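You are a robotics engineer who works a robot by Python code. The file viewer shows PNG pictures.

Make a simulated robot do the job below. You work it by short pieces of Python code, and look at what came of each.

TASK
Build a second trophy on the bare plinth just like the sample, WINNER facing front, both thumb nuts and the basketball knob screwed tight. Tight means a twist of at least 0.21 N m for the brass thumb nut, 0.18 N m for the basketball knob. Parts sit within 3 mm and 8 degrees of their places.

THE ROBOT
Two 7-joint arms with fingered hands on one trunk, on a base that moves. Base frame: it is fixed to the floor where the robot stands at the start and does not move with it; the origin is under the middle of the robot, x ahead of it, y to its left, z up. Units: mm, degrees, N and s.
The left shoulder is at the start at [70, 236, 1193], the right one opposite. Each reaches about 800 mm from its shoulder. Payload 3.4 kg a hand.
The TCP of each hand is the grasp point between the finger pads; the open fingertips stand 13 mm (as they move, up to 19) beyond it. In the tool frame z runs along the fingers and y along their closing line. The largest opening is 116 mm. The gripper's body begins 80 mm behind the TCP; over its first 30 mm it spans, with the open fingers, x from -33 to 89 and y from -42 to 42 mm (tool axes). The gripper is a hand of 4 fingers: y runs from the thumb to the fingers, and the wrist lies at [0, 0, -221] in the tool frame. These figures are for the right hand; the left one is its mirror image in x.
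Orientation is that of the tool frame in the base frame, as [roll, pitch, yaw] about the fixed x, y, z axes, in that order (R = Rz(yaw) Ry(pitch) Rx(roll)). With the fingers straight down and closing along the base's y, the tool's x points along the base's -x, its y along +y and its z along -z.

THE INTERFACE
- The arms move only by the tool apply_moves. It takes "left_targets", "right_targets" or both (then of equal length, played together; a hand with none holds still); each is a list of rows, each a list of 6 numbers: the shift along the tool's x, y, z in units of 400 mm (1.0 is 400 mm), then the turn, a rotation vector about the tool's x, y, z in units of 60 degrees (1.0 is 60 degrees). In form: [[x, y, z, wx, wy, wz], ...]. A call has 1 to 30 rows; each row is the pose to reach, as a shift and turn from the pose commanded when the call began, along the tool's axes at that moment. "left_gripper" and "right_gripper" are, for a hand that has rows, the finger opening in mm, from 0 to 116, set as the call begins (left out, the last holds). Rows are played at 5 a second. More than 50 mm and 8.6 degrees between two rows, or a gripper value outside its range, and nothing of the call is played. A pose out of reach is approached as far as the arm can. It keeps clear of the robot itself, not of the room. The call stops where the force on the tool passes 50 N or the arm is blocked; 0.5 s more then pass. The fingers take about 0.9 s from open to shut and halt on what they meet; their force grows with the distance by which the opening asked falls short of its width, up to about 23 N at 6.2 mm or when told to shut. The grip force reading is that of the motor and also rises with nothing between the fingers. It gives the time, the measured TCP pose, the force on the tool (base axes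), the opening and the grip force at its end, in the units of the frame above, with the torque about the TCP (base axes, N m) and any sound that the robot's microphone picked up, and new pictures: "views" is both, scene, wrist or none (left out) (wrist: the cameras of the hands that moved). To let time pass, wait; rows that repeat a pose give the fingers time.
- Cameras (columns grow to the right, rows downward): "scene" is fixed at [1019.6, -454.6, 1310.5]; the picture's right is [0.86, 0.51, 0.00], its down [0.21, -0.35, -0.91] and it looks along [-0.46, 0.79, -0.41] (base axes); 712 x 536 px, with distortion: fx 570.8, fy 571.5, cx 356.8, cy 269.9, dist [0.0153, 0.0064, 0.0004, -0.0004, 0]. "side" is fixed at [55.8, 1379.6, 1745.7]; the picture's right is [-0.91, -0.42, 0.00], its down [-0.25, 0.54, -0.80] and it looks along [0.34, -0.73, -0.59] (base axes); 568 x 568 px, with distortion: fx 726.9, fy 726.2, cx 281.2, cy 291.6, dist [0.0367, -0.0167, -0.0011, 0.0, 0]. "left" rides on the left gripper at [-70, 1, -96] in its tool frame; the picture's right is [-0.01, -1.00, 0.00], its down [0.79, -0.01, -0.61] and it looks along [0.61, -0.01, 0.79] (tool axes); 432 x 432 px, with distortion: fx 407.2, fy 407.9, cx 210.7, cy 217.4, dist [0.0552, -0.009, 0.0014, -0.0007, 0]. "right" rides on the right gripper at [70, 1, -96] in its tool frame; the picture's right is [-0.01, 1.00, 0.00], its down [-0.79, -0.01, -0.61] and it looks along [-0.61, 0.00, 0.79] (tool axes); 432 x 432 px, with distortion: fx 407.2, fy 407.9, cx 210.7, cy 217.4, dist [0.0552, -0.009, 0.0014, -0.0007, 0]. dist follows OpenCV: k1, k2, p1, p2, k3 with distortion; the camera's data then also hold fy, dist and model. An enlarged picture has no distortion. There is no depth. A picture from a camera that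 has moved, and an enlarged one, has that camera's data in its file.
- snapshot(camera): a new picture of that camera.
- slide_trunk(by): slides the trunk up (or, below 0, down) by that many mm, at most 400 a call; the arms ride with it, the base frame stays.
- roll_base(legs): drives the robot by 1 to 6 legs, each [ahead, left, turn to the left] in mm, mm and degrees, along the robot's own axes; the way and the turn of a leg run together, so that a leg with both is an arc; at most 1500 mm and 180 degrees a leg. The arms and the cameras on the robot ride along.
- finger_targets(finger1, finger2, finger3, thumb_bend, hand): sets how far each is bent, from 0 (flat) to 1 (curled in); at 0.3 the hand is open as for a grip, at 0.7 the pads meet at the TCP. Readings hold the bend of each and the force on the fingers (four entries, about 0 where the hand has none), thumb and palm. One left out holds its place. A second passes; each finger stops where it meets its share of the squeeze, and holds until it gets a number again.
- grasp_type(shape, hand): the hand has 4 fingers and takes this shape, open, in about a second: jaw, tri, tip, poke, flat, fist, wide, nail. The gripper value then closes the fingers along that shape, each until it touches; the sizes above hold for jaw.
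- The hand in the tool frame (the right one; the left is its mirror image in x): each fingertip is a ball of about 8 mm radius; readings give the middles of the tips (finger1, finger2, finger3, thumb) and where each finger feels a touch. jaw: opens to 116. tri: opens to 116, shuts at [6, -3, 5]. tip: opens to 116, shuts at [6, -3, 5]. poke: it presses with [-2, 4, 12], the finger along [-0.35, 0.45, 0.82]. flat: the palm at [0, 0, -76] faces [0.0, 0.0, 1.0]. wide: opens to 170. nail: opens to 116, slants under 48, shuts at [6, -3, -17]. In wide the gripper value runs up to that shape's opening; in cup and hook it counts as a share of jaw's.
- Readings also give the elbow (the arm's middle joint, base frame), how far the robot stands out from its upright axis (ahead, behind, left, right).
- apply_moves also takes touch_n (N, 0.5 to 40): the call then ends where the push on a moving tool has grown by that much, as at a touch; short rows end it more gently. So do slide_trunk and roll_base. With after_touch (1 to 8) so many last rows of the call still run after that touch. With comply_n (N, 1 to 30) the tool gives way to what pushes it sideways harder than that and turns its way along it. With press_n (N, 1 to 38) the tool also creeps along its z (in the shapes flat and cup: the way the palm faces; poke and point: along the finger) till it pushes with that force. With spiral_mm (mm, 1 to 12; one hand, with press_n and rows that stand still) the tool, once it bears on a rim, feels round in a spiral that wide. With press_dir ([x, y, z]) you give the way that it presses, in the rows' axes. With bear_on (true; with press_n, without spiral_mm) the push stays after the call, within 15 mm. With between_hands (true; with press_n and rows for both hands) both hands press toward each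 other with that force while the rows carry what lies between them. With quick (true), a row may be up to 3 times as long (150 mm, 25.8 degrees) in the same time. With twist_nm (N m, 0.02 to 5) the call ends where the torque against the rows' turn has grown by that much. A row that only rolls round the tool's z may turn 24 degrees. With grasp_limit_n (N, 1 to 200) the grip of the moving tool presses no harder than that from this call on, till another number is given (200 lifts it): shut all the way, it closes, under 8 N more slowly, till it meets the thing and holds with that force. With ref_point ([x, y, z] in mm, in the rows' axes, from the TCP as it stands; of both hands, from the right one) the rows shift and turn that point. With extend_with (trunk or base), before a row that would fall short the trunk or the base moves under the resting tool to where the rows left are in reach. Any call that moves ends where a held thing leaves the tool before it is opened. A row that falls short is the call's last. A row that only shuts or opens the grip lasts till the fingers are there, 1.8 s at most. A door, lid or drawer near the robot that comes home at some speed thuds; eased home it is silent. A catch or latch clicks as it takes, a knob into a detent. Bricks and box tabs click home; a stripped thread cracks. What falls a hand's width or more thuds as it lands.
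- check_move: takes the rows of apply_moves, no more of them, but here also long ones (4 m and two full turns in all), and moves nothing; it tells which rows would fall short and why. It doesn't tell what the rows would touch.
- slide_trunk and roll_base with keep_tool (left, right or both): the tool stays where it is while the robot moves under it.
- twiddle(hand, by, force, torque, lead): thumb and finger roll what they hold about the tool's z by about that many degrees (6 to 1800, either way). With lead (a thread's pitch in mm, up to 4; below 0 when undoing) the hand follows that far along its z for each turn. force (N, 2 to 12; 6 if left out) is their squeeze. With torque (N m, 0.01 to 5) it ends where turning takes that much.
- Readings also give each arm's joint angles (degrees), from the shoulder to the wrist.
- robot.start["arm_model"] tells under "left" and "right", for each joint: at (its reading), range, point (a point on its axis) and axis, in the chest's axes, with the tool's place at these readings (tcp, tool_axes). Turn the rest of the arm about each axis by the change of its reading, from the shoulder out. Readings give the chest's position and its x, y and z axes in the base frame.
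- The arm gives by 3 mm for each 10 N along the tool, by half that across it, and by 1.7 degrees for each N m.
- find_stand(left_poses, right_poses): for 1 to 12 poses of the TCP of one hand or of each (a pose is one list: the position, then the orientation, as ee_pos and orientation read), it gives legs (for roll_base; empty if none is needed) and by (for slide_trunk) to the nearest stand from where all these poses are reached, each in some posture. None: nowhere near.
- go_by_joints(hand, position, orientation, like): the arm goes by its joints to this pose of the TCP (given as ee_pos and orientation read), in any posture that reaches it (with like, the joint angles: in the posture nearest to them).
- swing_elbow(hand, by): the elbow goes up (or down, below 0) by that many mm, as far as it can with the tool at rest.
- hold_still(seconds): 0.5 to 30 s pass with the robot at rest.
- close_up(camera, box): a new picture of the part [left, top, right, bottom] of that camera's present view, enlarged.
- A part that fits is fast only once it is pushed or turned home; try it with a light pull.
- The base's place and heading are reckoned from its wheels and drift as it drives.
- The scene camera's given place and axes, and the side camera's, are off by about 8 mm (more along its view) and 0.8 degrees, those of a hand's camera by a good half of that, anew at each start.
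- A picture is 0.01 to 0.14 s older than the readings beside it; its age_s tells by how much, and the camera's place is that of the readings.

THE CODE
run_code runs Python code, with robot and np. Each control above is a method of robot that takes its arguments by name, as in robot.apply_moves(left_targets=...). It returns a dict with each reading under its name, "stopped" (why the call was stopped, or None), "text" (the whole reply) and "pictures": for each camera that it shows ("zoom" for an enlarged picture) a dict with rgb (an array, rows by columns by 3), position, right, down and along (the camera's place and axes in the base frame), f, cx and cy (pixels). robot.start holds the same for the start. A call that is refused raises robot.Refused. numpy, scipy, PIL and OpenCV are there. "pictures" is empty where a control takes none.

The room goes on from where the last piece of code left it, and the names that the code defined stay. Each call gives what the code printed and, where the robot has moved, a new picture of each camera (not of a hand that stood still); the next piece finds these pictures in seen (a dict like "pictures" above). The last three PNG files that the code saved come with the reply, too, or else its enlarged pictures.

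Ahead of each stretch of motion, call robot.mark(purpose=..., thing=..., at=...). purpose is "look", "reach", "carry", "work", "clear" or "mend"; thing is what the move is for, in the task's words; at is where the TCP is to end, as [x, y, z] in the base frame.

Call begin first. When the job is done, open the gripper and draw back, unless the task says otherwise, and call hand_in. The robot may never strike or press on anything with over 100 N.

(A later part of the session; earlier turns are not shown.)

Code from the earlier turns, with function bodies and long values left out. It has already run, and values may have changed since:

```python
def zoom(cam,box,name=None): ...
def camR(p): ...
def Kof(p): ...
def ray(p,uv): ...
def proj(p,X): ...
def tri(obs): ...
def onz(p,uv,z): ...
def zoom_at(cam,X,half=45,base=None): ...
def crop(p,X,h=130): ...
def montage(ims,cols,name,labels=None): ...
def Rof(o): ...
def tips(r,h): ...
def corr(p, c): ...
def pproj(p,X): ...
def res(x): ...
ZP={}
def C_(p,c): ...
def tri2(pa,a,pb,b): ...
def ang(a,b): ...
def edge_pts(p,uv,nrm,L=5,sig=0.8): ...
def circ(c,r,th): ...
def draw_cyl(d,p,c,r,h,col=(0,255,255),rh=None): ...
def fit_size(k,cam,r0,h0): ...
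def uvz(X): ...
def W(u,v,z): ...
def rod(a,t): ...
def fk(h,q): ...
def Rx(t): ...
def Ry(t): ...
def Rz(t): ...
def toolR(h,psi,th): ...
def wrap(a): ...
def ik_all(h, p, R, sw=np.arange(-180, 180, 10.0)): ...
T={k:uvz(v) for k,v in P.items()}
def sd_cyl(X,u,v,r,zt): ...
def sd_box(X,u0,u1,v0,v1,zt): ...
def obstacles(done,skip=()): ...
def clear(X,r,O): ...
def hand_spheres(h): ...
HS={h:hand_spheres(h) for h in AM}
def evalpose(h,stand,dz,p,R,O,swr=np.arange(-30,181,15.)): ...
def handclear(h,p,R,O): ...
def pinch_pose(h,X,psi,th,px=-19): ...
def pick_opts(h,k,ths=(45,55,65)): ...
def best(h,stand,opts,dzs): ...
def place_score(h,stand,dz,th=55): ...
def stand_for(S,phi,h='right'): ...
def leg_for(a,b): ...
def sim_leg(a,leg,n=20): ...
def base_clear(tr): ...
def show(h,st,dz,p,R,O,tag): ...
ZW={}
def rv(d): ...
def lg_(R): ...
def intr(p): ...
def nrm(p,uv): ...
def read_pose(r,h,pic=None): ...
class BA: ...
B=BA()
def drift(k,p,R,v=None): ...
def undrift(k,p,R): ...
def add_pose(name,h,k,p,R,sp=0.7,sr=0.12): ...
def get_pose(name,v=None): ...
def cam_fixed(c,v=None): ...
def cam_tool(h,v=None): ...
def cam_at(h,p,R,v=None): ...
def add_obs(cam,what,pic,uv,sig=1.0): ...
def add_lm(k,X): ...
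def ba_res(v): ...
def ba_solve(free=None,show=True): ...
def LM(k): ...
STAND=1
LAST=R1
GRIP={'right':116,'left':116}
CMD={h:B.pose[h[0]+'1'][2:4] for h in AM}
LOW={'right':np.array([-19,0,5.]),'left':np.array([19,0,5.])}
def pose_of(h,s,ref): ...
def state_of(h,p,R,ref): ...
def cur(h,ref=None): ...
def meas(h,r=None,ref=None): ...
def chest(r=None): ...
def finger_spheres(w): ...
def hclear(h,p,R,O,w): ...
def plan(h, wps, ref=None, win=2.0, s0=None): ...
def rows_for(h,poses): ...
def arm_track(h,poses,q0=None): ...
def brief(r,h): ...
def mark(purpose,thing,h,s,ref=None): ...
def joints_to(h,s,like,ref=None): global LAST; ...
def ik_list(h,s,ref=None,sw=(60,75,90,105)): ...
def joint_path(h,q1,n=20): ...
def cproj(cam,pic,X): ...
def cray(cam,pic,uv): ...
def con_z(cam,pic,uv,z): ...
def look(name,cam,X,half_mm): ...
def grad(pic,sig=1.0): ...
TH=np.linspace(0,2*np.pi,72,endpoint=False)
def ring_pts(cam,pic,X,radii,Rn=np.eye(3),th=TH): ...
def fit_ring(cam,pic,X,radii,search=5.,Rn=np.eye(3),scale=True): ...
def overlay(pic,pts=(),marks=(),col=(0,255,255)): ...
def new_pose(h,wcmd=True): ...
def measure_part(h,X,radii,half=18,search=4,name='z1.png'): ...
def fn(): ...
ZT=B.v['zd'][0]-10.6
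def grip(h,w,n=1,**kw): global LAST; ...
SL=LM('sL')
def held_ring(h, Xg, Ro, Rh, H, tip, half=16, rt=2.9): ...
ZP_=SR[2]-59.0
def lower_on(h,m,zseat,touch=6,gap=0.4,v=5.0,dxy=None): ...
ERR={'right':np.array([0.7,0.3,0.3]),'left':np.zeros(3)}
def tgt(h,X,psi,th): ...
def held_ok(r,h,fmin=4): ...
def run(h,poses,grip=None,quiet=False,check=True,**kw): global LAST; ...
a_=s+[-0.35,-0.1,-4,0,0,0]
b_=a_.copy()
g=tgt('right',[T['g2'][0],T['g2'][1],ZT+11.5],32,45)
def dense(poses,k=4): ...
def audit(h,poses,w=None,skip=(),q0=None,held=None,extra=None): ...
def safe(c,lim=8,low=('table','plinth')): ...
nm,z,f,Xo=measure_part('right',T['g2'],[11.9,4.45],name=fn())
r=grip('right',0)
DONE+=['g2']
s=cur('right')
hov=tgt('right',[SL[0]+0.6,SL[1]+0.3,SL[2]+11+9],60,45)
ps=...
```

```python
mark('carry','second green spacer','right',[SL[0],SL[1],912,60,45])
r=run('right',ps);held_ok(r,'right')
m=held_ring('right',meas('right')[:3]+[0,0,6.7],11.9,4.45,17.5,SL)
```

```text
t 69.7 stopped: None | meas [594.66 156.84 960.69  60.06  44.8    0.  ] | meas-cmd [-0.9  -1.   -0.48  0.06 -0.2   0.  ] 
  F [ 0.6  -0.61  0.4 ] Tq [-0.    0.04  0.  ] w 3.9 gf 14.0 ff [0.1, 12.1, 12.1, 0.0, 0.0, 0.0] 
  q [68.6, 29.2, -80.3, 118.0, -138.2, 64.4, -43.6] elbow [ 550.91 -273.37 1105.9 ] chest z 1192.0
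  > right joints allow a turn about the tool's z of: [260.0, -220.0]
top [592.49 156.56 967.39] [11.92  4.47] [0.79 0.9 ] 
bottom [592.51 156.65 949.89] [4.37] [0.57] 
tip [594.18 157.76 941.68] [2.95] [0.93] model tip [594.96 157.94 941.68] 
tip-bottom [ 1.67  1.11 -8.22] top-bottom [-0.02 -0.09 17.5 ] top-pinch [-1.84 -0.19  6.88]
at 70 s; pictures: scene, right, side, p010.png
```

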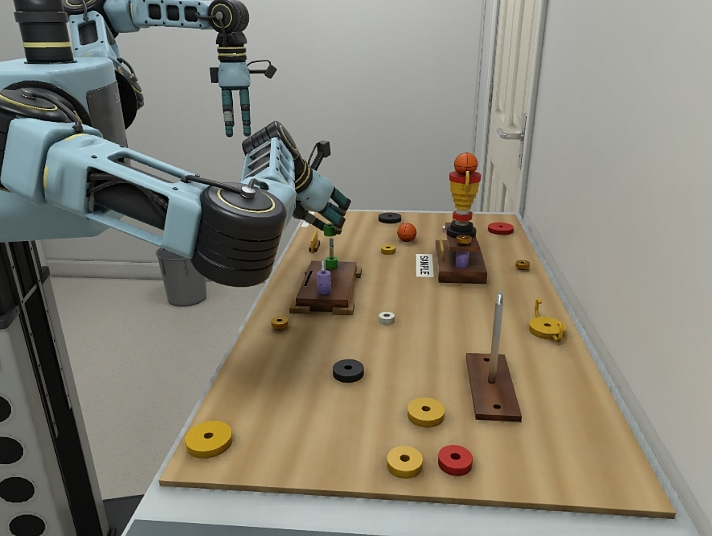

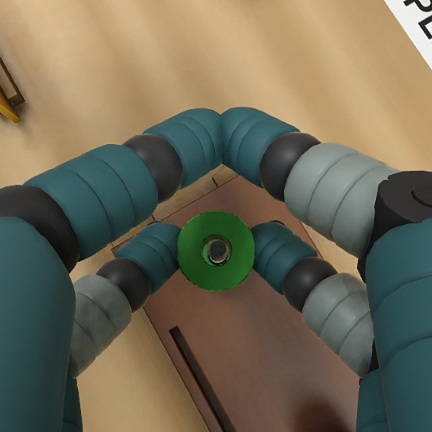

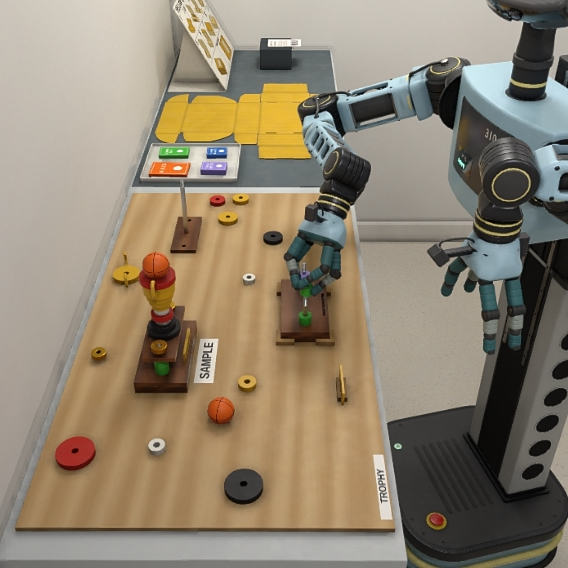

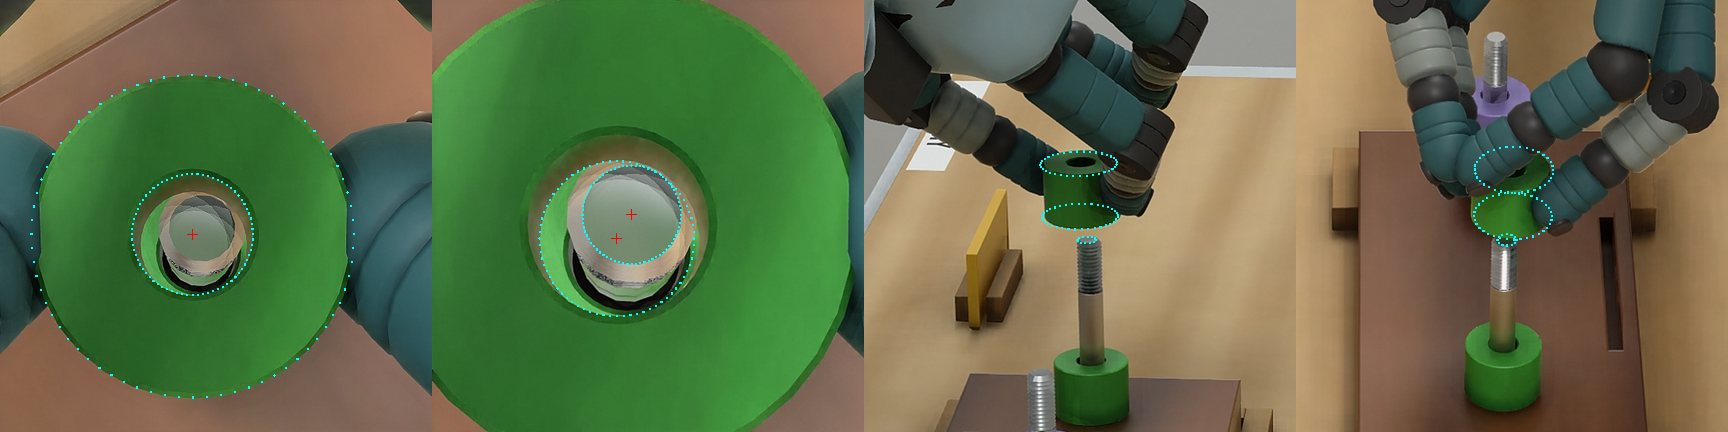

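```python
add_obs(m['nm'],'sL',m['z2'],m['ft']['uv'],3.0)
r=lower_on('right',m,ZP_+17.4,touch=8);assert not r['stopped']
s=cur('right');mark('clear','second green spacer','right',s);r=grip('right',44)
ba_solve(show=False);print(B.v['right'],B.v['d',1],B.v['zd']);SR=LM('sR');SL=LM('sL');RODP=LM('rod');print(SR,SL,RODP,LM('hR'),LM('hL'))
T.update({k:LM(k) for k in T if k not in DONE});ZT=B.v['zd'][0]-10.6
s=cur('right');print(s,meas('right'))
g=tgt('right',[RODP[0],RODP[1],943],60,45)
ps=plan('right',[((s[0],s[1]-2,965,60,45),24),((s[0]+45,s[1]-60,1000,60,45),45),((g[0]-25,g[1]+30,1035,60,45),45),((g[0]-2,g[1]-3,1025,60,45),35),((g[0]-1,g[1]-2,g[2]+25,60,45),32),(g,14)])
safe(audit('right',ps,w=44))
```

```text
rows 11 hand: plinth 21.7 (row 10.0), table 44.7 (row 10.0), plate 106.7 (row 10.0), nut1 133.5 (row 10.0), yXS 142.8 (row 10.0)
  arm clear 153, joint margin 20, D 354..366, end q [  66.   28.  -86.  113. -144.   58.  -42.] sw 75.0
t 72.4 stopped: None | meas [597.15 159.13 911.78  59.99  44.9   -0.07] | meas-cmd [-0.08  0.19 -0.21 -0.01 -0.1  -0.07] 
  F [ 0.16  0.59 -0.4 ] Tq [0.01 0.02 0.01] w 3.9 gf 13.9 ff [0.1, 12.6, 13.0, 0.0, 0.0, 0.0] 
  q [63.7, 28.9, -83.8, 114.3, -144.8, 59.3, -43.3] elbow [ 544.42 -276.19 1083.5 ] chest z 1192.0
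  > right joints allow a turn about the tool's z of: [260.0, -210.0]
t 73.4 stopped: None | meas [597.04 159.19 911.88  59.72  44.9   -0.14] | meas-cmd [-0.19  0.24 -0.11 -0.28 -0.1  -0.14] 
  F [ 1.52 -0.05 -0.1 ] Tq [ 0.03  0.01 -0.05] w 43.6 gf 0.1 ff [0.0, 0.0, 0.0, 0.1, 0.0, 0.0] 
  q [63.7, 28.9, -83.8, 114.4, -144.8, 59.3, -43.3] elbow [ 544.42 -276.19 1083.5 ] chest z 1192.0
  > right joints allow a turn about the tool's z of: [260.0, -210.0]
  tips [[18.7, 29.4, 4.8], [-19.2, 30.9, 3.8], [-19.0, -30.7, 4.2], [19.3, -29.5, 5.2]] None
[-2.15  0.07  6.74 -0.05  0.44  0.31] [-1.81 -0.07  0.3  -0.07] [869.9]
[595.03  48.02 941.92] [594.86 157.87 941.7 ] [ 857.05 -184.17 1001.08] [ 856.83 -238.98  867.87] [ 857.02 -128.68  867.79]
[597.4  158.75 911.99  60.04  45.     0.  ] [597.21 158.99 911.88  59.76  44.9   -0.14]
rows 18 hand: sL 13.1 (row 1.5), rod 15.0 (row 12.5), plinth 27.9 (row 0.0), sR 43.5 (row 0.0), table 50.9 (row 0.0)
  arm clear 113, joint margin 20, D 343..502, end q [  56.   57.  -51.   72.  -79.   58. -136.] sw 72.0
at 73 s; pictures: scene, right, side
```

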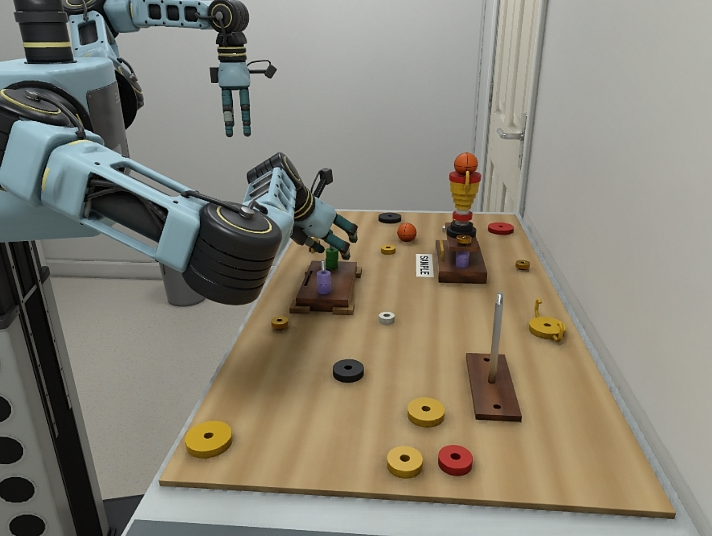

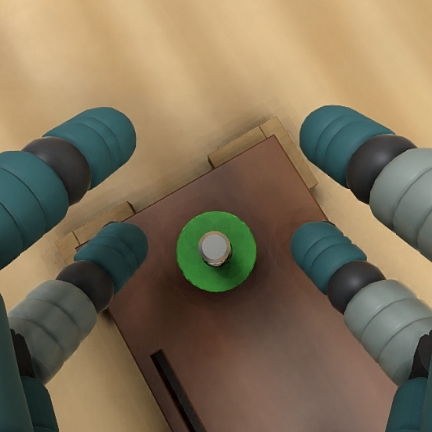

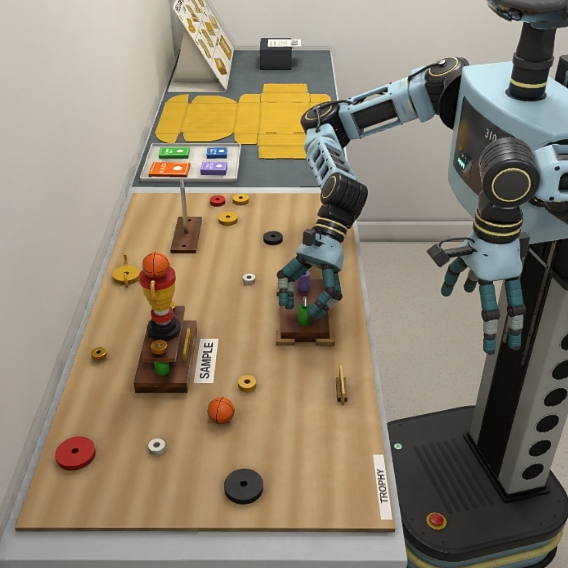

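```python
mark('reach','deck with the rod','right',g)
r=run('right',ps)
nm,pic=new_pose('right');pt,Rt=get_pose(nm);cam=cam_at('right',pt,Rt);ims=[]
for k,rr in[('rod',2.9),('hR',4.5),('hL',4.5)]:
    X=LM(k);z=look('right',cam,X,10);f=fit_ring(cam,z,X,[rr],2.5);print(k,con_z(cam,z,f['uv'],X[2])-X,f['radii'],f['ok']);ims.append(overlay(z,f['pts'],[f['uv']]));ZW[k]=(z,f)
print('pinch',pt+Rt@LOW['right']);montage(ims,3,fn())
MID=np.array([0,0,5.])
pre=[535,317.5,935,90,0]
for x_ in ik_list('left',pre,MID,sw=(75,90,105)): print(x_)
print(LAST['left_joint angles'])
```

```text
t 78.4 stopped: None | meas [ 854.75 -184.83  942.78   59.83   44.9    -0.07] | meas-cmd [-2.3  -0.25  0.28 -0.17 -0.1  -0.07] 
  F [-0.63  0.29 -0.1 ] Tq [-0.02  0.01  0.  ] w 44.0 gf 0.1 ff [0.0, 0.1, 0.1, 0.1, 0.1, 0.0] 
  q [61.5, 60.4, -61.8, 72.6, -73.2, 53.8, -136.5] elbow [ 493.64 -411.49 1133.  ] chest z 1194.3
  > right joints allow a turn about the tool's z of: [320.0, -30.0]
rod [-1.61  0.17  0.  ] [2.95] [0.99]
hR [-1.06  0.12  0.  ] [4.72] [0.58]
hL [-1.38 -0.52  0.  ] [4.72] [0.82]
pinch [ 854.89 -184.53  942.66]
(np.float64(75.0), array([  62.,   56.,  -63.,  111.,   77.,  -98., -144.]), 17)
(np.float64(90.0), array([  85.,   59.,  -90.,  111.,   86.,  -87., -143.]), 28)
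(np.float64(105.0), array([ 108.,   56., -117.,  111.,   95.,  -75., -143.]), 29)
(np.float64(75.0), array([  62.,   56.,  -63.,  111., -103.,   98.,   36.]), 17)
(np.float64(90.0), array([ 85.,  59., -90., 111., -94.,  87.,  37.]), 28)
(np.float64(105.0), array([ 108.,   56., -117.,  111.,  -85.,   75.,   37.]), 30)
[34.1, 124.8, -18.6, 130.4, -55.6, 86.2, -66.8]
at 78 s; pictures: scene, right, side, p011.png
```

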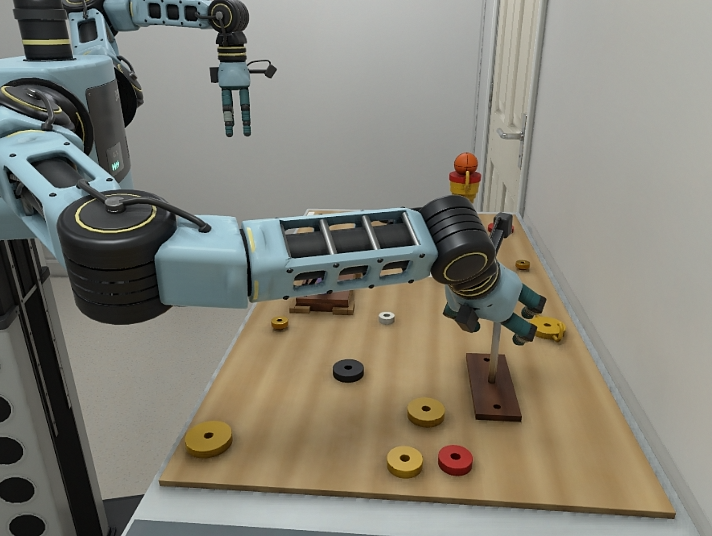

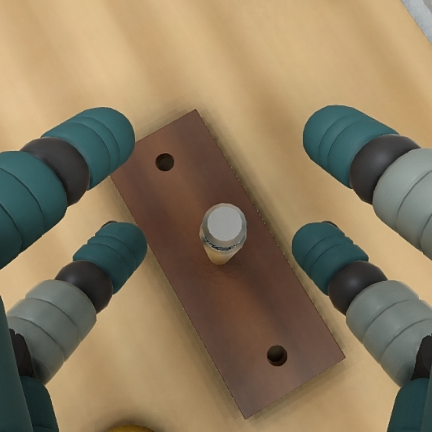

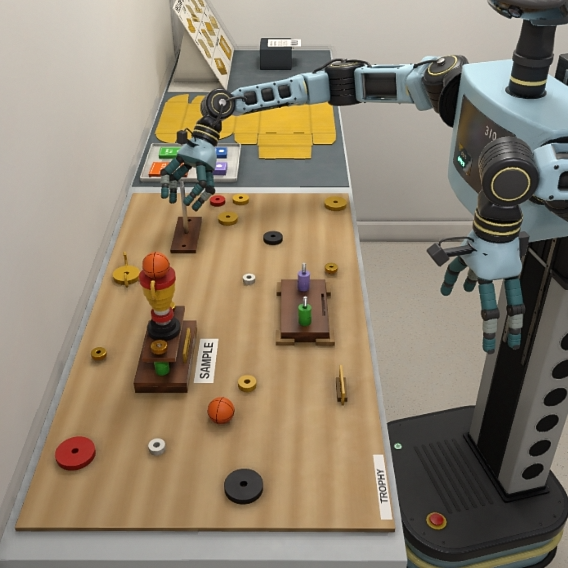

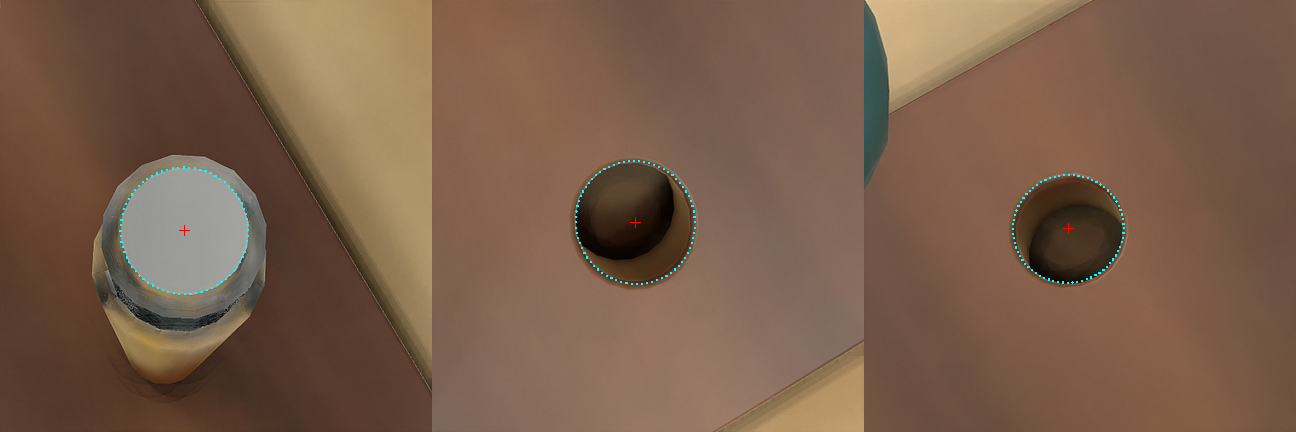

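```python
for k in('rod','hR','hL'): add_obs(nm,k,ZW[k][0],ZW[k][1]['uv'],3.0)
for k,a_,b_ in [('pRF',(287,264),(997-712,58)),('pRB',(315,265),(971-712,58)),('pLF',(368,90),(1027-712,393)),('pLB',(395,91.5),(1001-712,393))]:
    add_obs('scene',k,ZP['plate','scene'],a_,3);add_obs('side',k,ZP['plate','side'],b_,3)
for k,a_,b_ in [('cFR',(154,425),(409,147)),('cBR',(467,434),(143,146)),('cBL',(521.5,205),(139,467)),('cFL',(250,197.5),(432,468)),('slFR',(202,351),(399,234)),('slBR',(219,351),(384,234)),('slBL',(256,257.5),(390,368)),('slFL',(241,257),(408,368))]:
    add_obs('scene',k,ZP['pl','scene'],a_,1.2);add_obs('side',k,ZP['pl','side'],b_,1.2)
ba_solve(show=False)
for k in['pRF','pRB','pLF','pLB','slFR','slBR','slBL','slFL','cFR','cFL']: print(k,LM(k))
PL=np.mean([LM(k) for k in['pRF','pRB','pLF','pLB']],0);SLOT=np.mean([LM(k) for k in['slFR','slBR','slBL','slFL']],0);print(PL,SLOT)
CMD['left']=B.pose['l1'][2:4];print(cur('left',MID),meas('left',ref=MID))
pre=[PL[0],PL[1],925,90,0]
ps=plan('left',[((pre[0]-10,pre[1]+5,pre[2]+40,85,0),40),(pre,20)],MID)
audit('left',ps,w=30);print(robot.check_move(left_targets=rows_for('left',ps))['text'])
for x_ in arm_track('left',ps): print(np.round(x_[0]),x_[4])
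```

```text
pRF [532.9  282.68 888.87]
pRB [536.7  282.66 888.83]
pLF [532.9  352.43 889.02]
pLB [536.64 352.38 888.93]
slFR [555.29  67.51 882.92]
slBR [560.3   67.7  883.02]
slBL [560.5  137.97 882.81]
slFL [555.26 138.1  882.83]
cFR [550.11  18.01 882.6 ]
cFL [550.02 187.25 882.76]
[534.78 317.54 888.91] [557.84 102.82 882.9 ]
[ 356.38  413.03 1102.54   15.22    0.01   -0.09] [ 358.54  412.42 1104.04   15.19   -0.1     0.  ]
rows 13 hand: plate 31.4 (row 12.0), table 57.7 (row 12.0), plinth 110.5 (row 12.0), yXS 127.7 (row 12.0), sL 130.2 (row 12.0)
  arm clear 211, joint margin 6, D 294..376, end q [-49. 141.  30. 111. -66.  54.  32.] sw 132.0
every row is in reach
left fingertips at the last pose, as now bent (base frame): [[288.0, 503.0, 925.0], [304.0, 469.0, 925.0], [424.0, 523.0, 925.0], [408.0, 558.0, 925.0]]
[ 33. 126. -19. 131. -55.  85. -65.] 114.0
[ 26. 126. -15. 131. -56.  81. -57.] 117.0
[ 17. 126.  -9. 130. -56.  77. -46.] 120.0
[  7. 129.  -3. 129. -55.  70. -37.] 126.0
[ -2. 134.   1. 128. -53.  64. -28.] 132.0
[-10. 139.   5. 126. -51.  58. -20.] 138.0
[-17. 139.  10. 123. -53.  57.  -8.] 138.0
[-25. 141.  15. 120. -54.  55.   3.] 138.0
[-33. 140.  22. 117. -58.  56.  15.] 135.0
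[-39. 141.  25. 114. -60.  55.  22.] 135.0
[-45. 140.  29. 112. -64.  55.  28.] 132.0
[-48. 141.  30. 111. -66.  54.  31.] 132.0
[-49. 141.  30. 111. -66.  54.  32.] 132.0
at 78 s; pictures: scene, side
```

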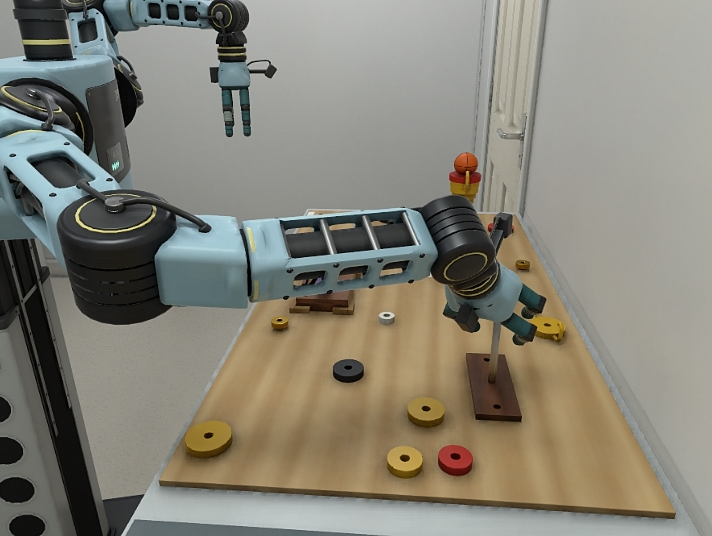

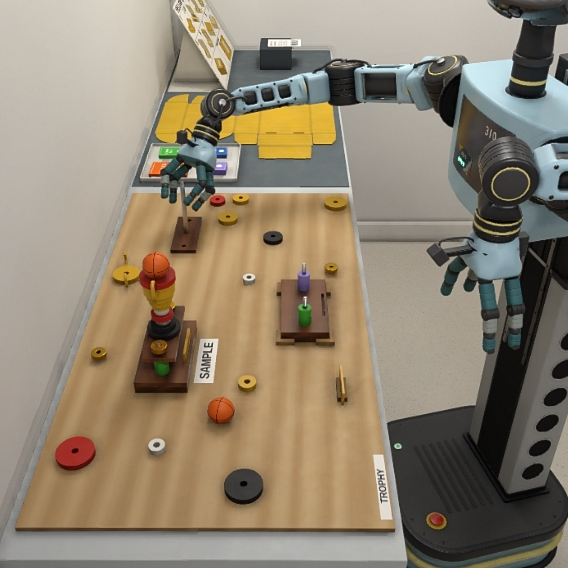

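```python
pre=[PL[0]-10,PL[1]+5,1010,90,0]
c_=[x_ for x_ in ik_list('left',pre,MID,sw=(90,100,110)) if x_[1][5]>0];print(c_)
q1=c_[1][1];jp=joint_path('left',q1)
for p,R in jp[::2]: print(state_of('left',p,R,MID),hclear('left',p,R,obstacles(DONE),116)[:2])
```

```text
[(np.float64(90.0), array([ 97.,  61., -90., 113., -85.,  94.,  37.]), 21), (np.float64(100.0), array([ 114.,   59., -110.,  113.,  -79.,   86.,   36.]), 29), (np.float64(110.0), array([ 128.,   55., -127.,  113.,  -72.,   78.,   34.]), 20), (np.float64(110.0), array([-52., 125.,  53., 113., -72.,  78.,  34.]), 14)]
[ 359.08  411.38 1103.03   14.86    0.05    0.1 ] (np.float64(243.77804444964505), 'plate')
[ 369.43  413.93 1089.58   26.23    0.8    -6.43] (np.float64(228.62663381657038), 'plate')
[ 384.22  410.03 1074.69   36.33   -1.26  -12.02] (np.float64(210.93129487126586), 'plate')
[ 402.65  400.13 1060.11   45.46   -5.17  -15.67] (np.float64(191.34988821897548), 'plate')
[ 423.26  385.33 1047.05   53.55   -9.68  -16.93] (np.float64(171.68595793646057), 'plate')
[ 444.34  367.39 1036.07   60.43  -13.5   -15.86] (np.float64(154.3620686599854), 'plate')
[ 464.41  348.66 1027.12   66.17  -15.6   -12.99] (np.float64(140.67695344439312), 'plate')
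[ 482.57  331.92 1019.93   71.24  -15.36   -9.05] (np.float64(129.26709144669914), 'plate')
[ 498.64  320.11 1014.42   76.38  -12.54   -4.94] (np.float64(121.97833590506397), 'plate')
[ 513.07  315.97 1011.17   82.3    -7.15   -1.69] (np.float64(120.22891309066623), 'plate')
[ 526.59  321.65 1011.72   89.39    0.44   -0.42] (np.float64(125.25265766244027), 'plate')
at 78 s; pictures: none, as the robot has not moved
```

```python
mark('reach','WINNER plate','left',[PL[0],PL[1],882,90,0],MID)
r=joints_to('left',pre,c_[1][1]*0.6+c_[0][1]*0.4,MID)
nm,pic=new_pose('left');pt,Rt=get_pose(nm);cam=cam_at('left',pt,Rt)
ks=['pRF','pRB','pLF','pLB','slFR','slBR','slBL','slFL','cFR','cFL','cBL','cBR','sL','sR','nut1','w1','kS']
overlay(pic,marks=[cproj(cam,pic,LM(k)) for k in ks]).resize((864,864)).save(fn())
```

```text
t 81.6 stopped: None | meas [ 525.63  303.81 1009.64   90.09   -0.      0.  ] | meas-cmd [ 0.85  0.28 -0.36  0.09  0.    0.  ] 
  F [ 0.06 -0.58 -0.5 ] Tq [0.02 0.04 0.01] w 115.6 gf 0.0 ff [0.0, 0.1, 0.0, 0.0, 0.0, 0.1] 
  q [104.0, 60.6, -98.4, 113.4, -82.3, 90.7, 37.4] elbow [ 270.11  481.2  1229.4 ] chest z 1195.0
at 82 s; pictures: scene, left, side, p012.png
```

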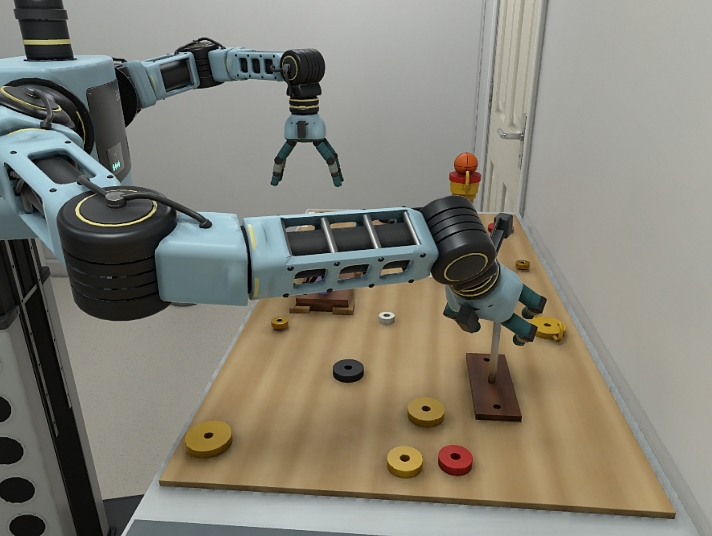

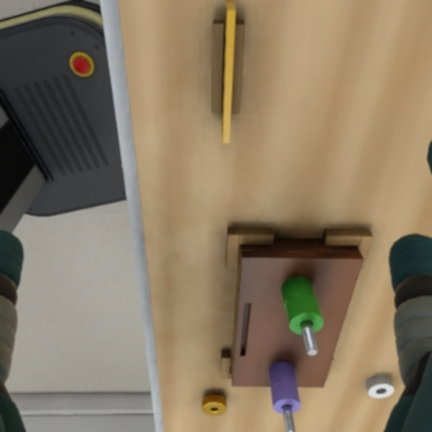

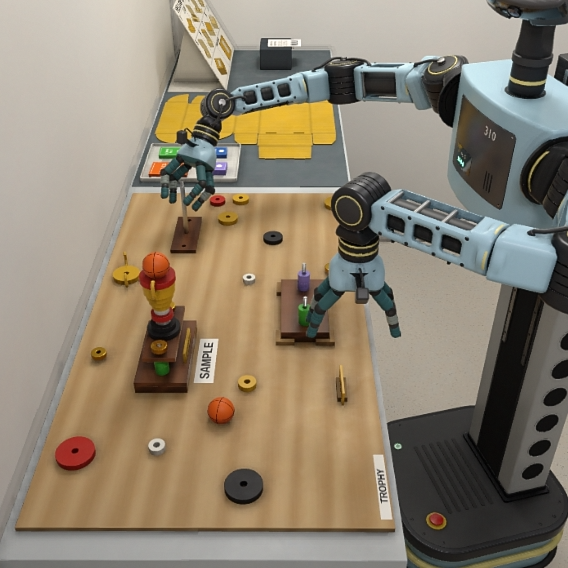

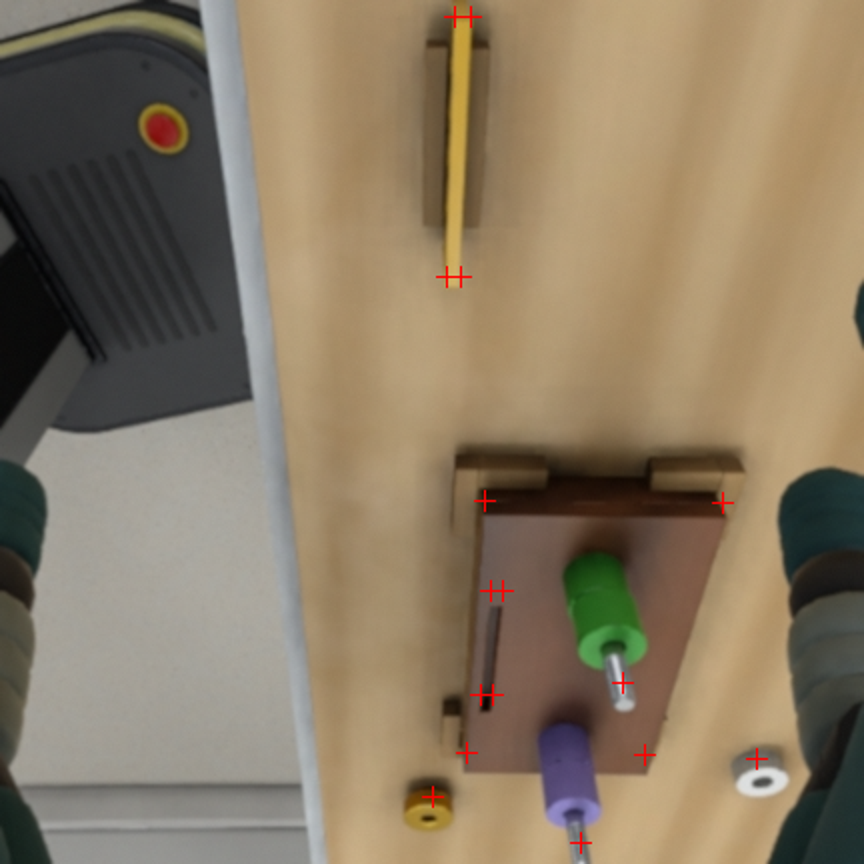

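```python
ims=[];ZL={}
for k,X in [('pR',(LM('pRF')+LM('pRB'))/2),('pL',(LM('pLF')+LM('pLB'))/2),('cFL',LM('cFL')),('cBL',LM('cBL')),('slot',SLOT),('sL',LM('sL')),('nut1',LM('nut1')),('w1',LM('w1'))]:
    z=look('left',cam,X,15);ZL[k]=z;ims.append(overlay(z,marks=[cproj(cam,z,X)]))
montage(ims,4,fn(),list(ZL))
```

```text
at 82 s; pictures: p013.png
```

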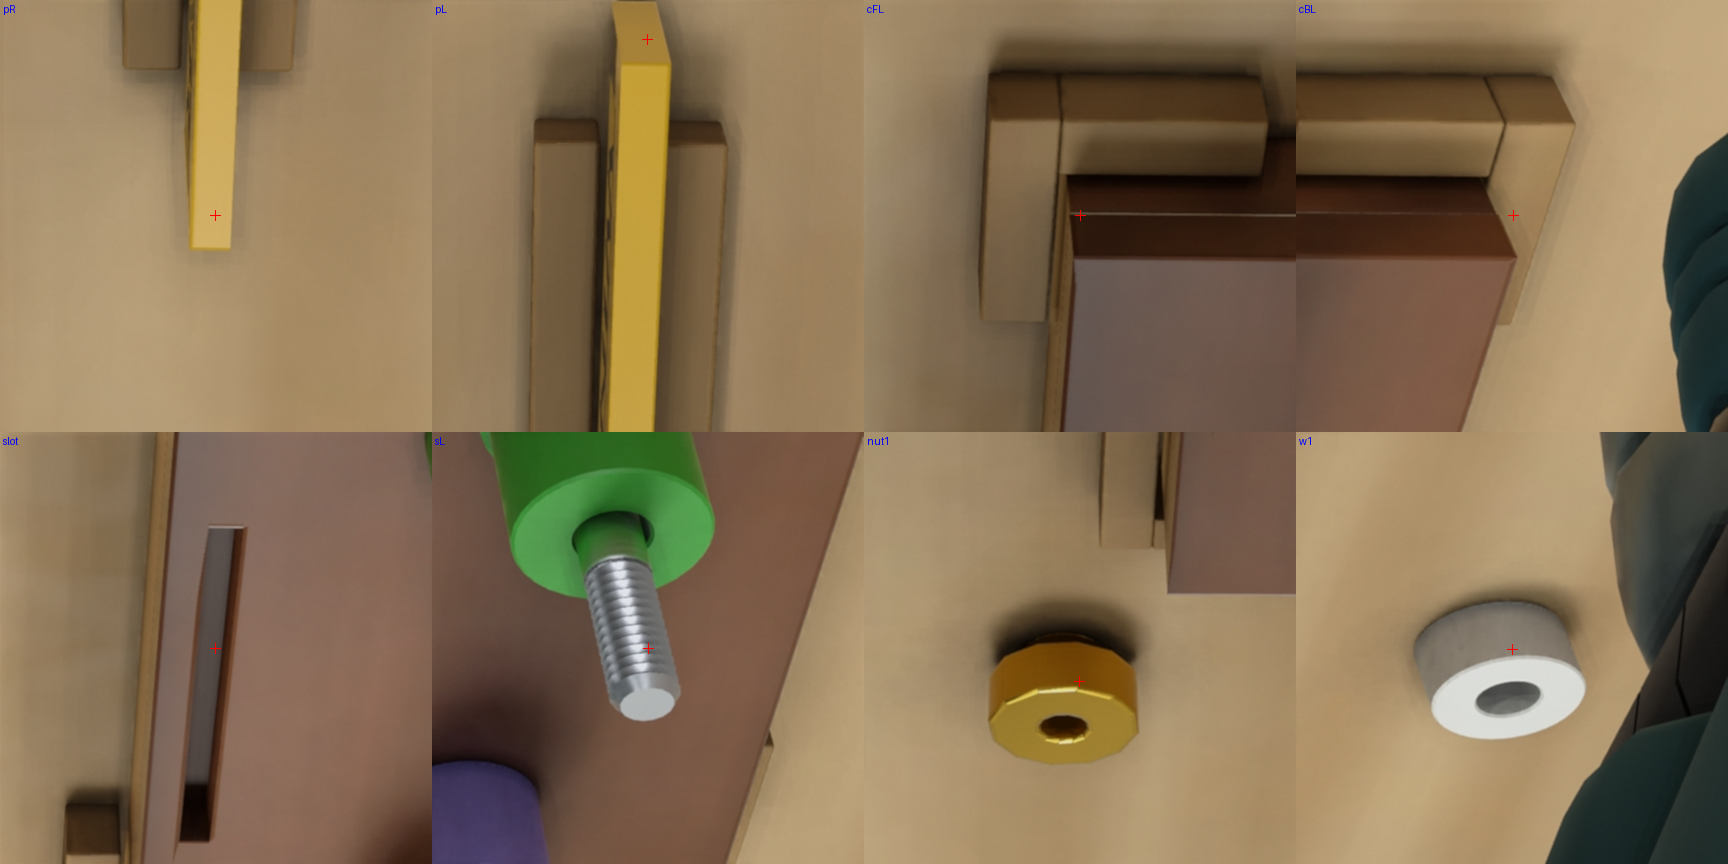

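```python
for zk,k,uv in [('pR','pRF',(190,249.5)),('pR','pRB',(231,249.5)),('pL','pLF',(189,64)),('pL','pLB',(238.5,64)),('cFL','cFL',(210.5,258)),('cBL','cBL',(221,258)),('slot','slFL',(208,92)),('slot','slBL',(247,94)),('slot','slFR',(179,410)),('slot','slBR',(210,410)),('sL','sL',(215.5,272)),('nut1','nut1',(200,296.5)),('w1','w1',(212,266.5))]:
    add_obs(nm,k,ZL[zk],uv,1.5)
ba_solve(show=False);print(B.v['left'],B.sd['left'],B.v['p',nm],np.abs(ba_res(B.v)).max())
PL=np.mean([LM(k) for k in['pRF','pRB','pLF','pLB']],0);SLOT=np.mean([LM(k) for k in['slFR','slBR','slBL','slFL']],0);print(PL,SLOT)
print(state_of('left',*get_pose(nm),MID)-cur('left',MID))
g=[PL[0],PL[1],903,90,0]
ps=plan('left',[((g[0],g[1],g[2]+30,90,0),13),(g,8)],MID);audit('left',ps,w=24)
r=run('left',ps,grip=24);print(r['left_fingertips'])
```

```text
[-0.41 -1.96  4.13 -0.48 -0.27  0.22] [0.87 0.87 0.89 0.13 0.14 0.13] [-0.01 -0.02 -0.09  0.02 -0.    0.02] 1.8886115221098607
[534.66 317.52 888.94] [558.09 102.87 882.95]
[ 0.38 -0.22 -0.62  0.11  0.04  0.01]
rows 12 hand: plate 10.6 (row 11.0), table 35.7 (row 11.0), plinth 104.4 (row 11.0), yXS 123.4 (row 11.0), sL 128.2 (row 11.0)
  arm clear 189, joint margin 24, D 366..378, end q [ 85.  58. -96. 110. -96.  81.  38.] sw 93.0
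t 84.4 stopped: None | meas [535.14 299.08 904.14  90.09  -0.     0.  ] | meas-cmd [0.48 0.55 1.14 0.09 0.   0.  ] 
  F [ 0.42  0.91 -0.4 ] Tq [ 0.01  0.02 -0.02] w 23.6 gf 0.2 ff [0.1, 0.0, 0.1, 0.0, 0.0, 0.1] 
  q [92.0, 57.3, -103.7, 110.5, -93.3, 78.3, 38.4] elbow [ 284.64  478.54 1194.1 ] chest z 1195.0
  > left joints allow a turn about the tool's z of: [210.0, -130.0]
[[-19.2, 19.4, 4.7], [18.7, 19.6, 4.3], [18.4, -19.8, 3.8], [-18.9, -19.8, 4.7]]
at 84 s; pictures: scene, left, side
```

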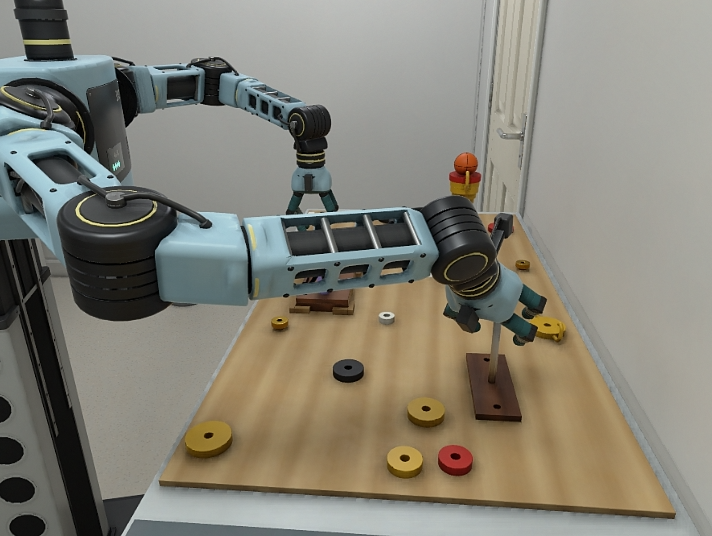

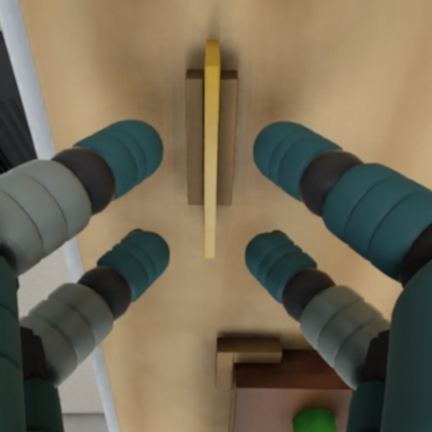

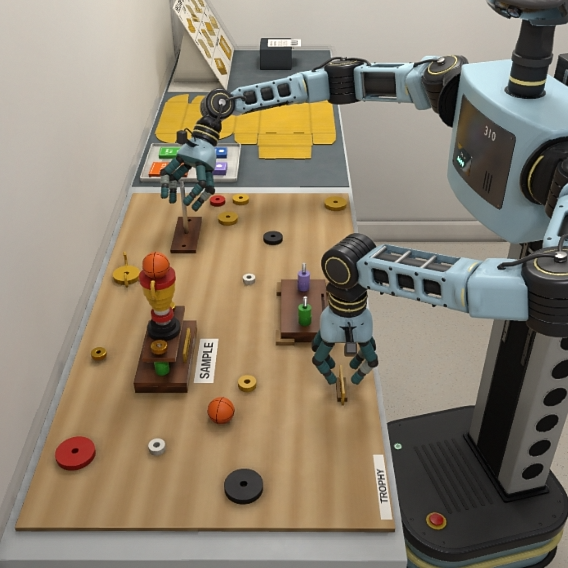

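```python
nm,pic=new_pose('left');pt,Rt=get_pose(nm);cam=cam_at('left',pt,Rt);ims=[];ZL={}
for k,X,ms in [('pR',(LM('pRF')+LM('pRB'))/2,['pRF','pRB']),('pL',(LM('pLF')+LM('pLB'))/2,['pLF','pLB']),('cFL',LM('cFL'),['cFL'])]:
    z=look('left',cam,X,8);ZL[k]=z;ims.append(overlay(z,marks=[cproj(cam,z,LM(m_)) for m_ in ms]+([cproj(cam,z,LM(m_)-[0,0,28]) for m_ in ms] if k=='pL' else [])));print([cproj(cam,z,LM(m_)) for m_ in ms])
cf=cam_fixed('side');z=look('side',cf,PL,40);pts=[]
for t_ in r['left_fingertips']:
    X=pt+Rt@np.array(t_);u,v=cproj(cf,z,X);rr=8*z['f']/(cf[1][2]@(X-cf[0]));pts+=[(u+rr*np.cos(t),v+rr*np.sin(t)) for t in TH[::3]]
ims.append(overlay(z,pts,col=(255,0,0)).crop((68,68,500,500)))
montage(ims,4,fn());print(state_of('left',pt,Rt,MID),cur('left',MID))
```

```text
[array([183.84, 216.57]), array([247.98, 216.52])]
[array([171.81, 214.63]), array([260.05, 214.55])]
[array([215.87, 217.39])]
[534.96 317.34 903.68  90.12   0.05   0.07] [534.66 317.52 903.    90.    -0.     0.  ]
at 84 s; pictures: p014.png
```

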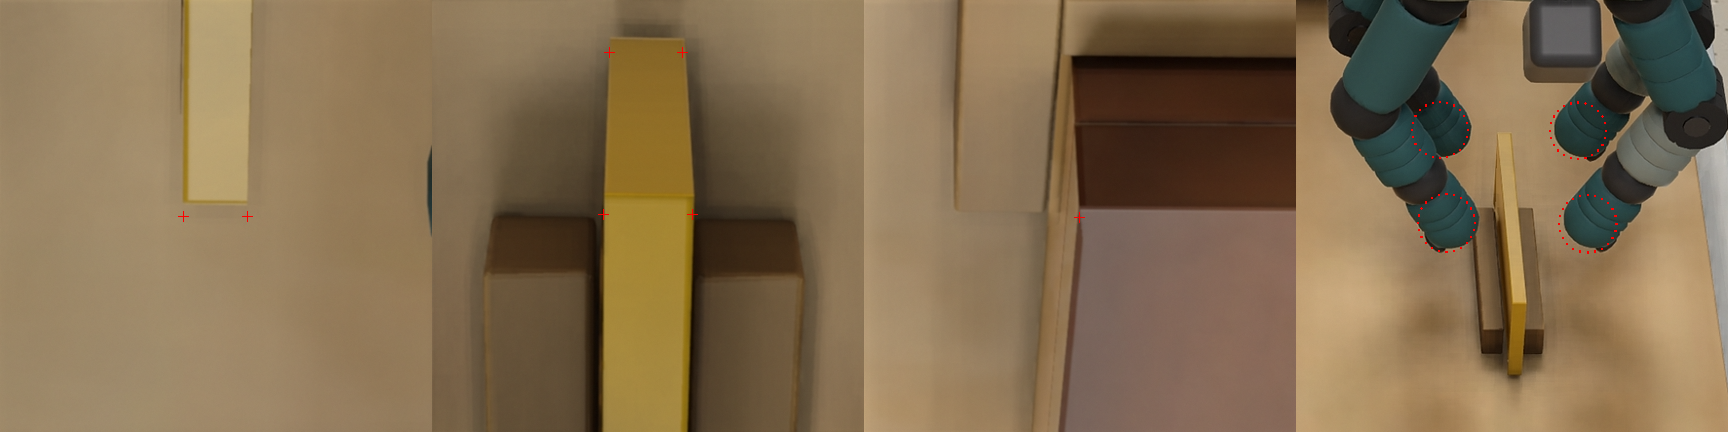

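```python
for zk,k,uv in [('pR','pRF',(184,203)),('pR','pRB',(248,203)),('pL','pLF',(173,195)),('pL','pLB',(261.5,195)),('cFL','cFL',(216.5,208))]: add_obs(nm,k,ZL[zk],uv,2.5)
ba_solve(show=False);print(B.v['left'],B.v['p',nm],np.abs(ba_res(B.v)).max())
PL=np.mean([LM(k) for k in['pRF','pRB','pLF','pLB']],0);SLOT=np.mean([LM(k) for k in['slFR','slBR','slBL','slFL']],0);print(PL,SLOT)
ERR['left']=(state_of('left',*get_pose(nm),MID)-cur('left',MID))[:3];print(ERR['left'])
g=tgt('left',[PL[0],PL[1],882.3],90,0)
r=run('left',plan('left',[(g,9)],MID,win=1.0))
r=grip('left',0,grasp_limit_n=16)
```

```text
[-0.44 -1.51  4.09 -0.49 -0.27  0.23] [-0.01 -0.35  0.18 -0.01  0.    0.  ] 1.8790506806818743
[534.66 317.55 888.93] [558.1  102.88 882.94]
[ 0.29 -0.53  0.86]
t 85.7 stopped: None | meas [533.45 298.75 881.74  90.09  -0.     0.1 ] | meas-cmd [-0.91 -0.33  0.3   0.09 -0.    0.1 ] 
  F [-0.29  0.57  0.  ] Tq [-0.01  0.02  0.01] w 23.6 gf 0.1 ff [0.1, 0.1, 0.1, 0.1, 0.0, 0.0] 
  q [91.7, 56.3, -107.0, 109.5, -94.5, 74.9, 38.6] elbow [ 291.53  475.34 1189.9 ] chest z 1193.2
  > left joints allow a turn about the tool's z of: [210.0, -130.0]
t 87.5 stopped: None | meas [533.82 298.8  881.74  90.09  -0.     0.  ] | meas-cmd [-0.55 -0.28  0.3   0.09  0.    0.  ] 
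  F [ 0.97  0.43 -0.3 ] Tq [-0.02 -0.02  0.  ] w 0.5 gf 16.4 ff [14.1, 13.8, 13.6, 0.0, 15.0, 0.0] 
  q [91.7, 56.3, -107.1, 109.5, -94.5, 74.9, 38.6] elbow [ 289.75  475.29 1190.8 ] chest z 1193.2
  > left joints allow a turn about the tool's z of: [210.0, -130.0]
  tips [[-19.4, 8.4, 4.8], [19.2, 8.2, 3.8], [19.0, -5.6, 3.2], [-18.8, -6.1, 4.3]] [[-18.2, 3.2, 3.9], [19.8, 2.2, 4.0], [19.3, -1.4, 3.6], [-18.1, -0.9, 3.9]]
at 88 s; pictures: scene, left, side
```

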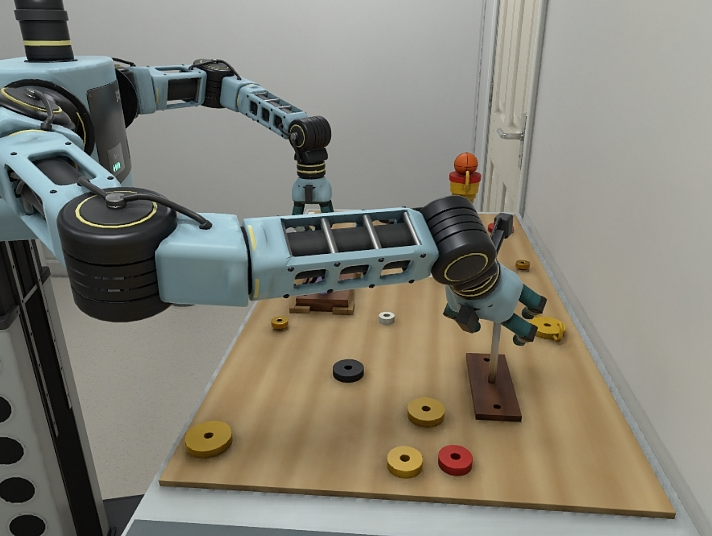

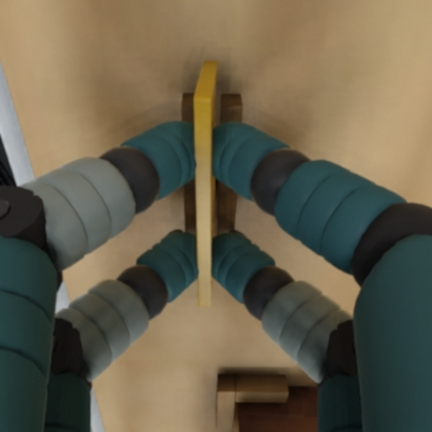

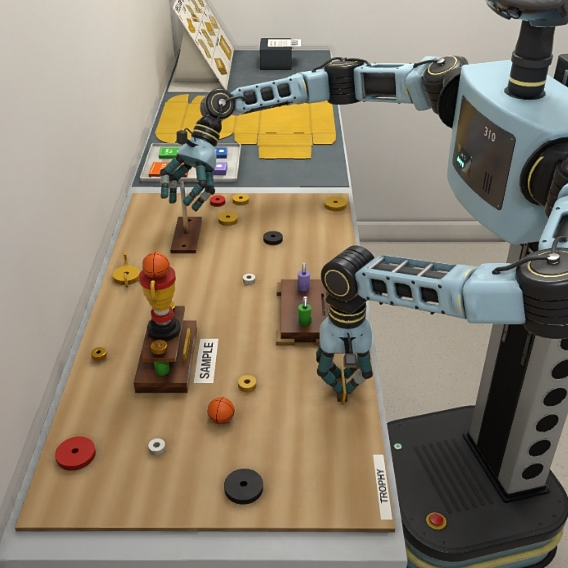

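```python
def finger_spheres(w,wu=None,h='right'):
    L=[]
    for x in(-19,19):
        y=(w if (wu is None or x==LOW[h][0]) else wu)/2+8
        b=np.array([27.,-72]);t=np.array([y,5.]);d=t-b;D=np.linalg.norm(d);a_=(45**2-48**2+D*D)/(2*D);k=b+d/D*a_+np.array([d[1],-d[0]])/D*np.sqrt(max(45**2-a_*a_,0))
        for s in(-1,1):
            for p,rr in[(t,8),(t+(k-t)*.25,8.5),(t+(k-t)*.5,9),(t+(k-t)*.75,10),(k,13),(k+(b-k)*.33,11.5),(k+(b-k)*.66,11.5),(b,11)]: L.append((x,s*p[0],p[1],rr))
    return np.array(L,float)
s=cur('left',MID);hov=tgt('left',[SLOT[0]+0.3,SLOT[1],882.3+(882.9-859.3)+5],90,0)
ps=plan('left',[((s[0],s[1],s[2]+22,90,0),12),((s[0]+2,s[1]-50,945,90,0),36),((hov[0]-8,hov[1]+25,948,90,0),36),((hov[0],hov[1],932,90,0),22),(hov,12)],MID)
c=audit('left',ps,w=0,skip=['plate'],extra={'gcol':('c',SL[0],SL[1],12.5,919),'pcol':('c',SR[0],SR[1],12.5,919)});safe(c,8)
mark('carry','WINNER plate','left',[SLOT[0],SLOT[1],898,90,0],MID)
r=run('left',ps);held_ok(r,'left')
nm,pic=new_pose('left');pt,Rt=get_pose(nm);cam=cam_at('left',pt,Rt);pin=pt+Rt@MID;print('pinch',pin);ims=[];ZL={}
for k,X,hm in[('Lend',pin+[0,35,-10],17),('Rtop',pin+[0,-35,6],10),('slR',SLOT+[0,-35,0],10)]:
    z=look('left',cam,X,hm);ZL[k]=z;ims.append(overlay(z,marks=[cproj(cam,z,LM(m_)) for m_ in['slFR','slBR','slBL','slFL']]))
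cf=cam_fixed('side');z=look('side',cf,SLOT+[0,35,5],30);ZL['side']=z;ims.append(overlay(z,marks=[cproj(cf,z,LM(m_)) for m_ in['slFR','slBR','slBL','slFL']]).crop((68,68,500,500)))
montage(ims,4,fn())
```

```text
rows 13 hand: sL 16.6 (row 7.8), table 17.2 (row 0.0), gcol 17.3 (row 12.0), pcol 18.2 (row 12.0), plinth 19.7 (row 12.0)
  arm clear 153, joint margin 31, D 365..406, end q [  93.   21. -103.  103.  -90.   78.   66.] sw 99.0
t 90.6 stopped: None | meas [558.07  83.78 910.51  90.09   0.1    0.1 ] | meas-cmd [-0.04 -0.63  0.47  0.09  0.1   0.1 ] 
  F [-0.08 -0.18 -0.8 ] Tq [-0.    0.01  0.  ] w 0.6 gf 16.1 ff [14.5, 13.7, 13.4, 0.0, 14.7, 0.0] 
  q [92.4, 20.8, -101.8, 102.6, -90.4, 78.8, 66.6] elbow [ 411.55  360.53 1198.6 ] chest z 1190.9
  > left joints allow a turn about the tool's z of: [230.0, -100.0]
pinch [558.2  102.34 909.96]
at 91 s; pictures: scene, left, side, p015.png
```

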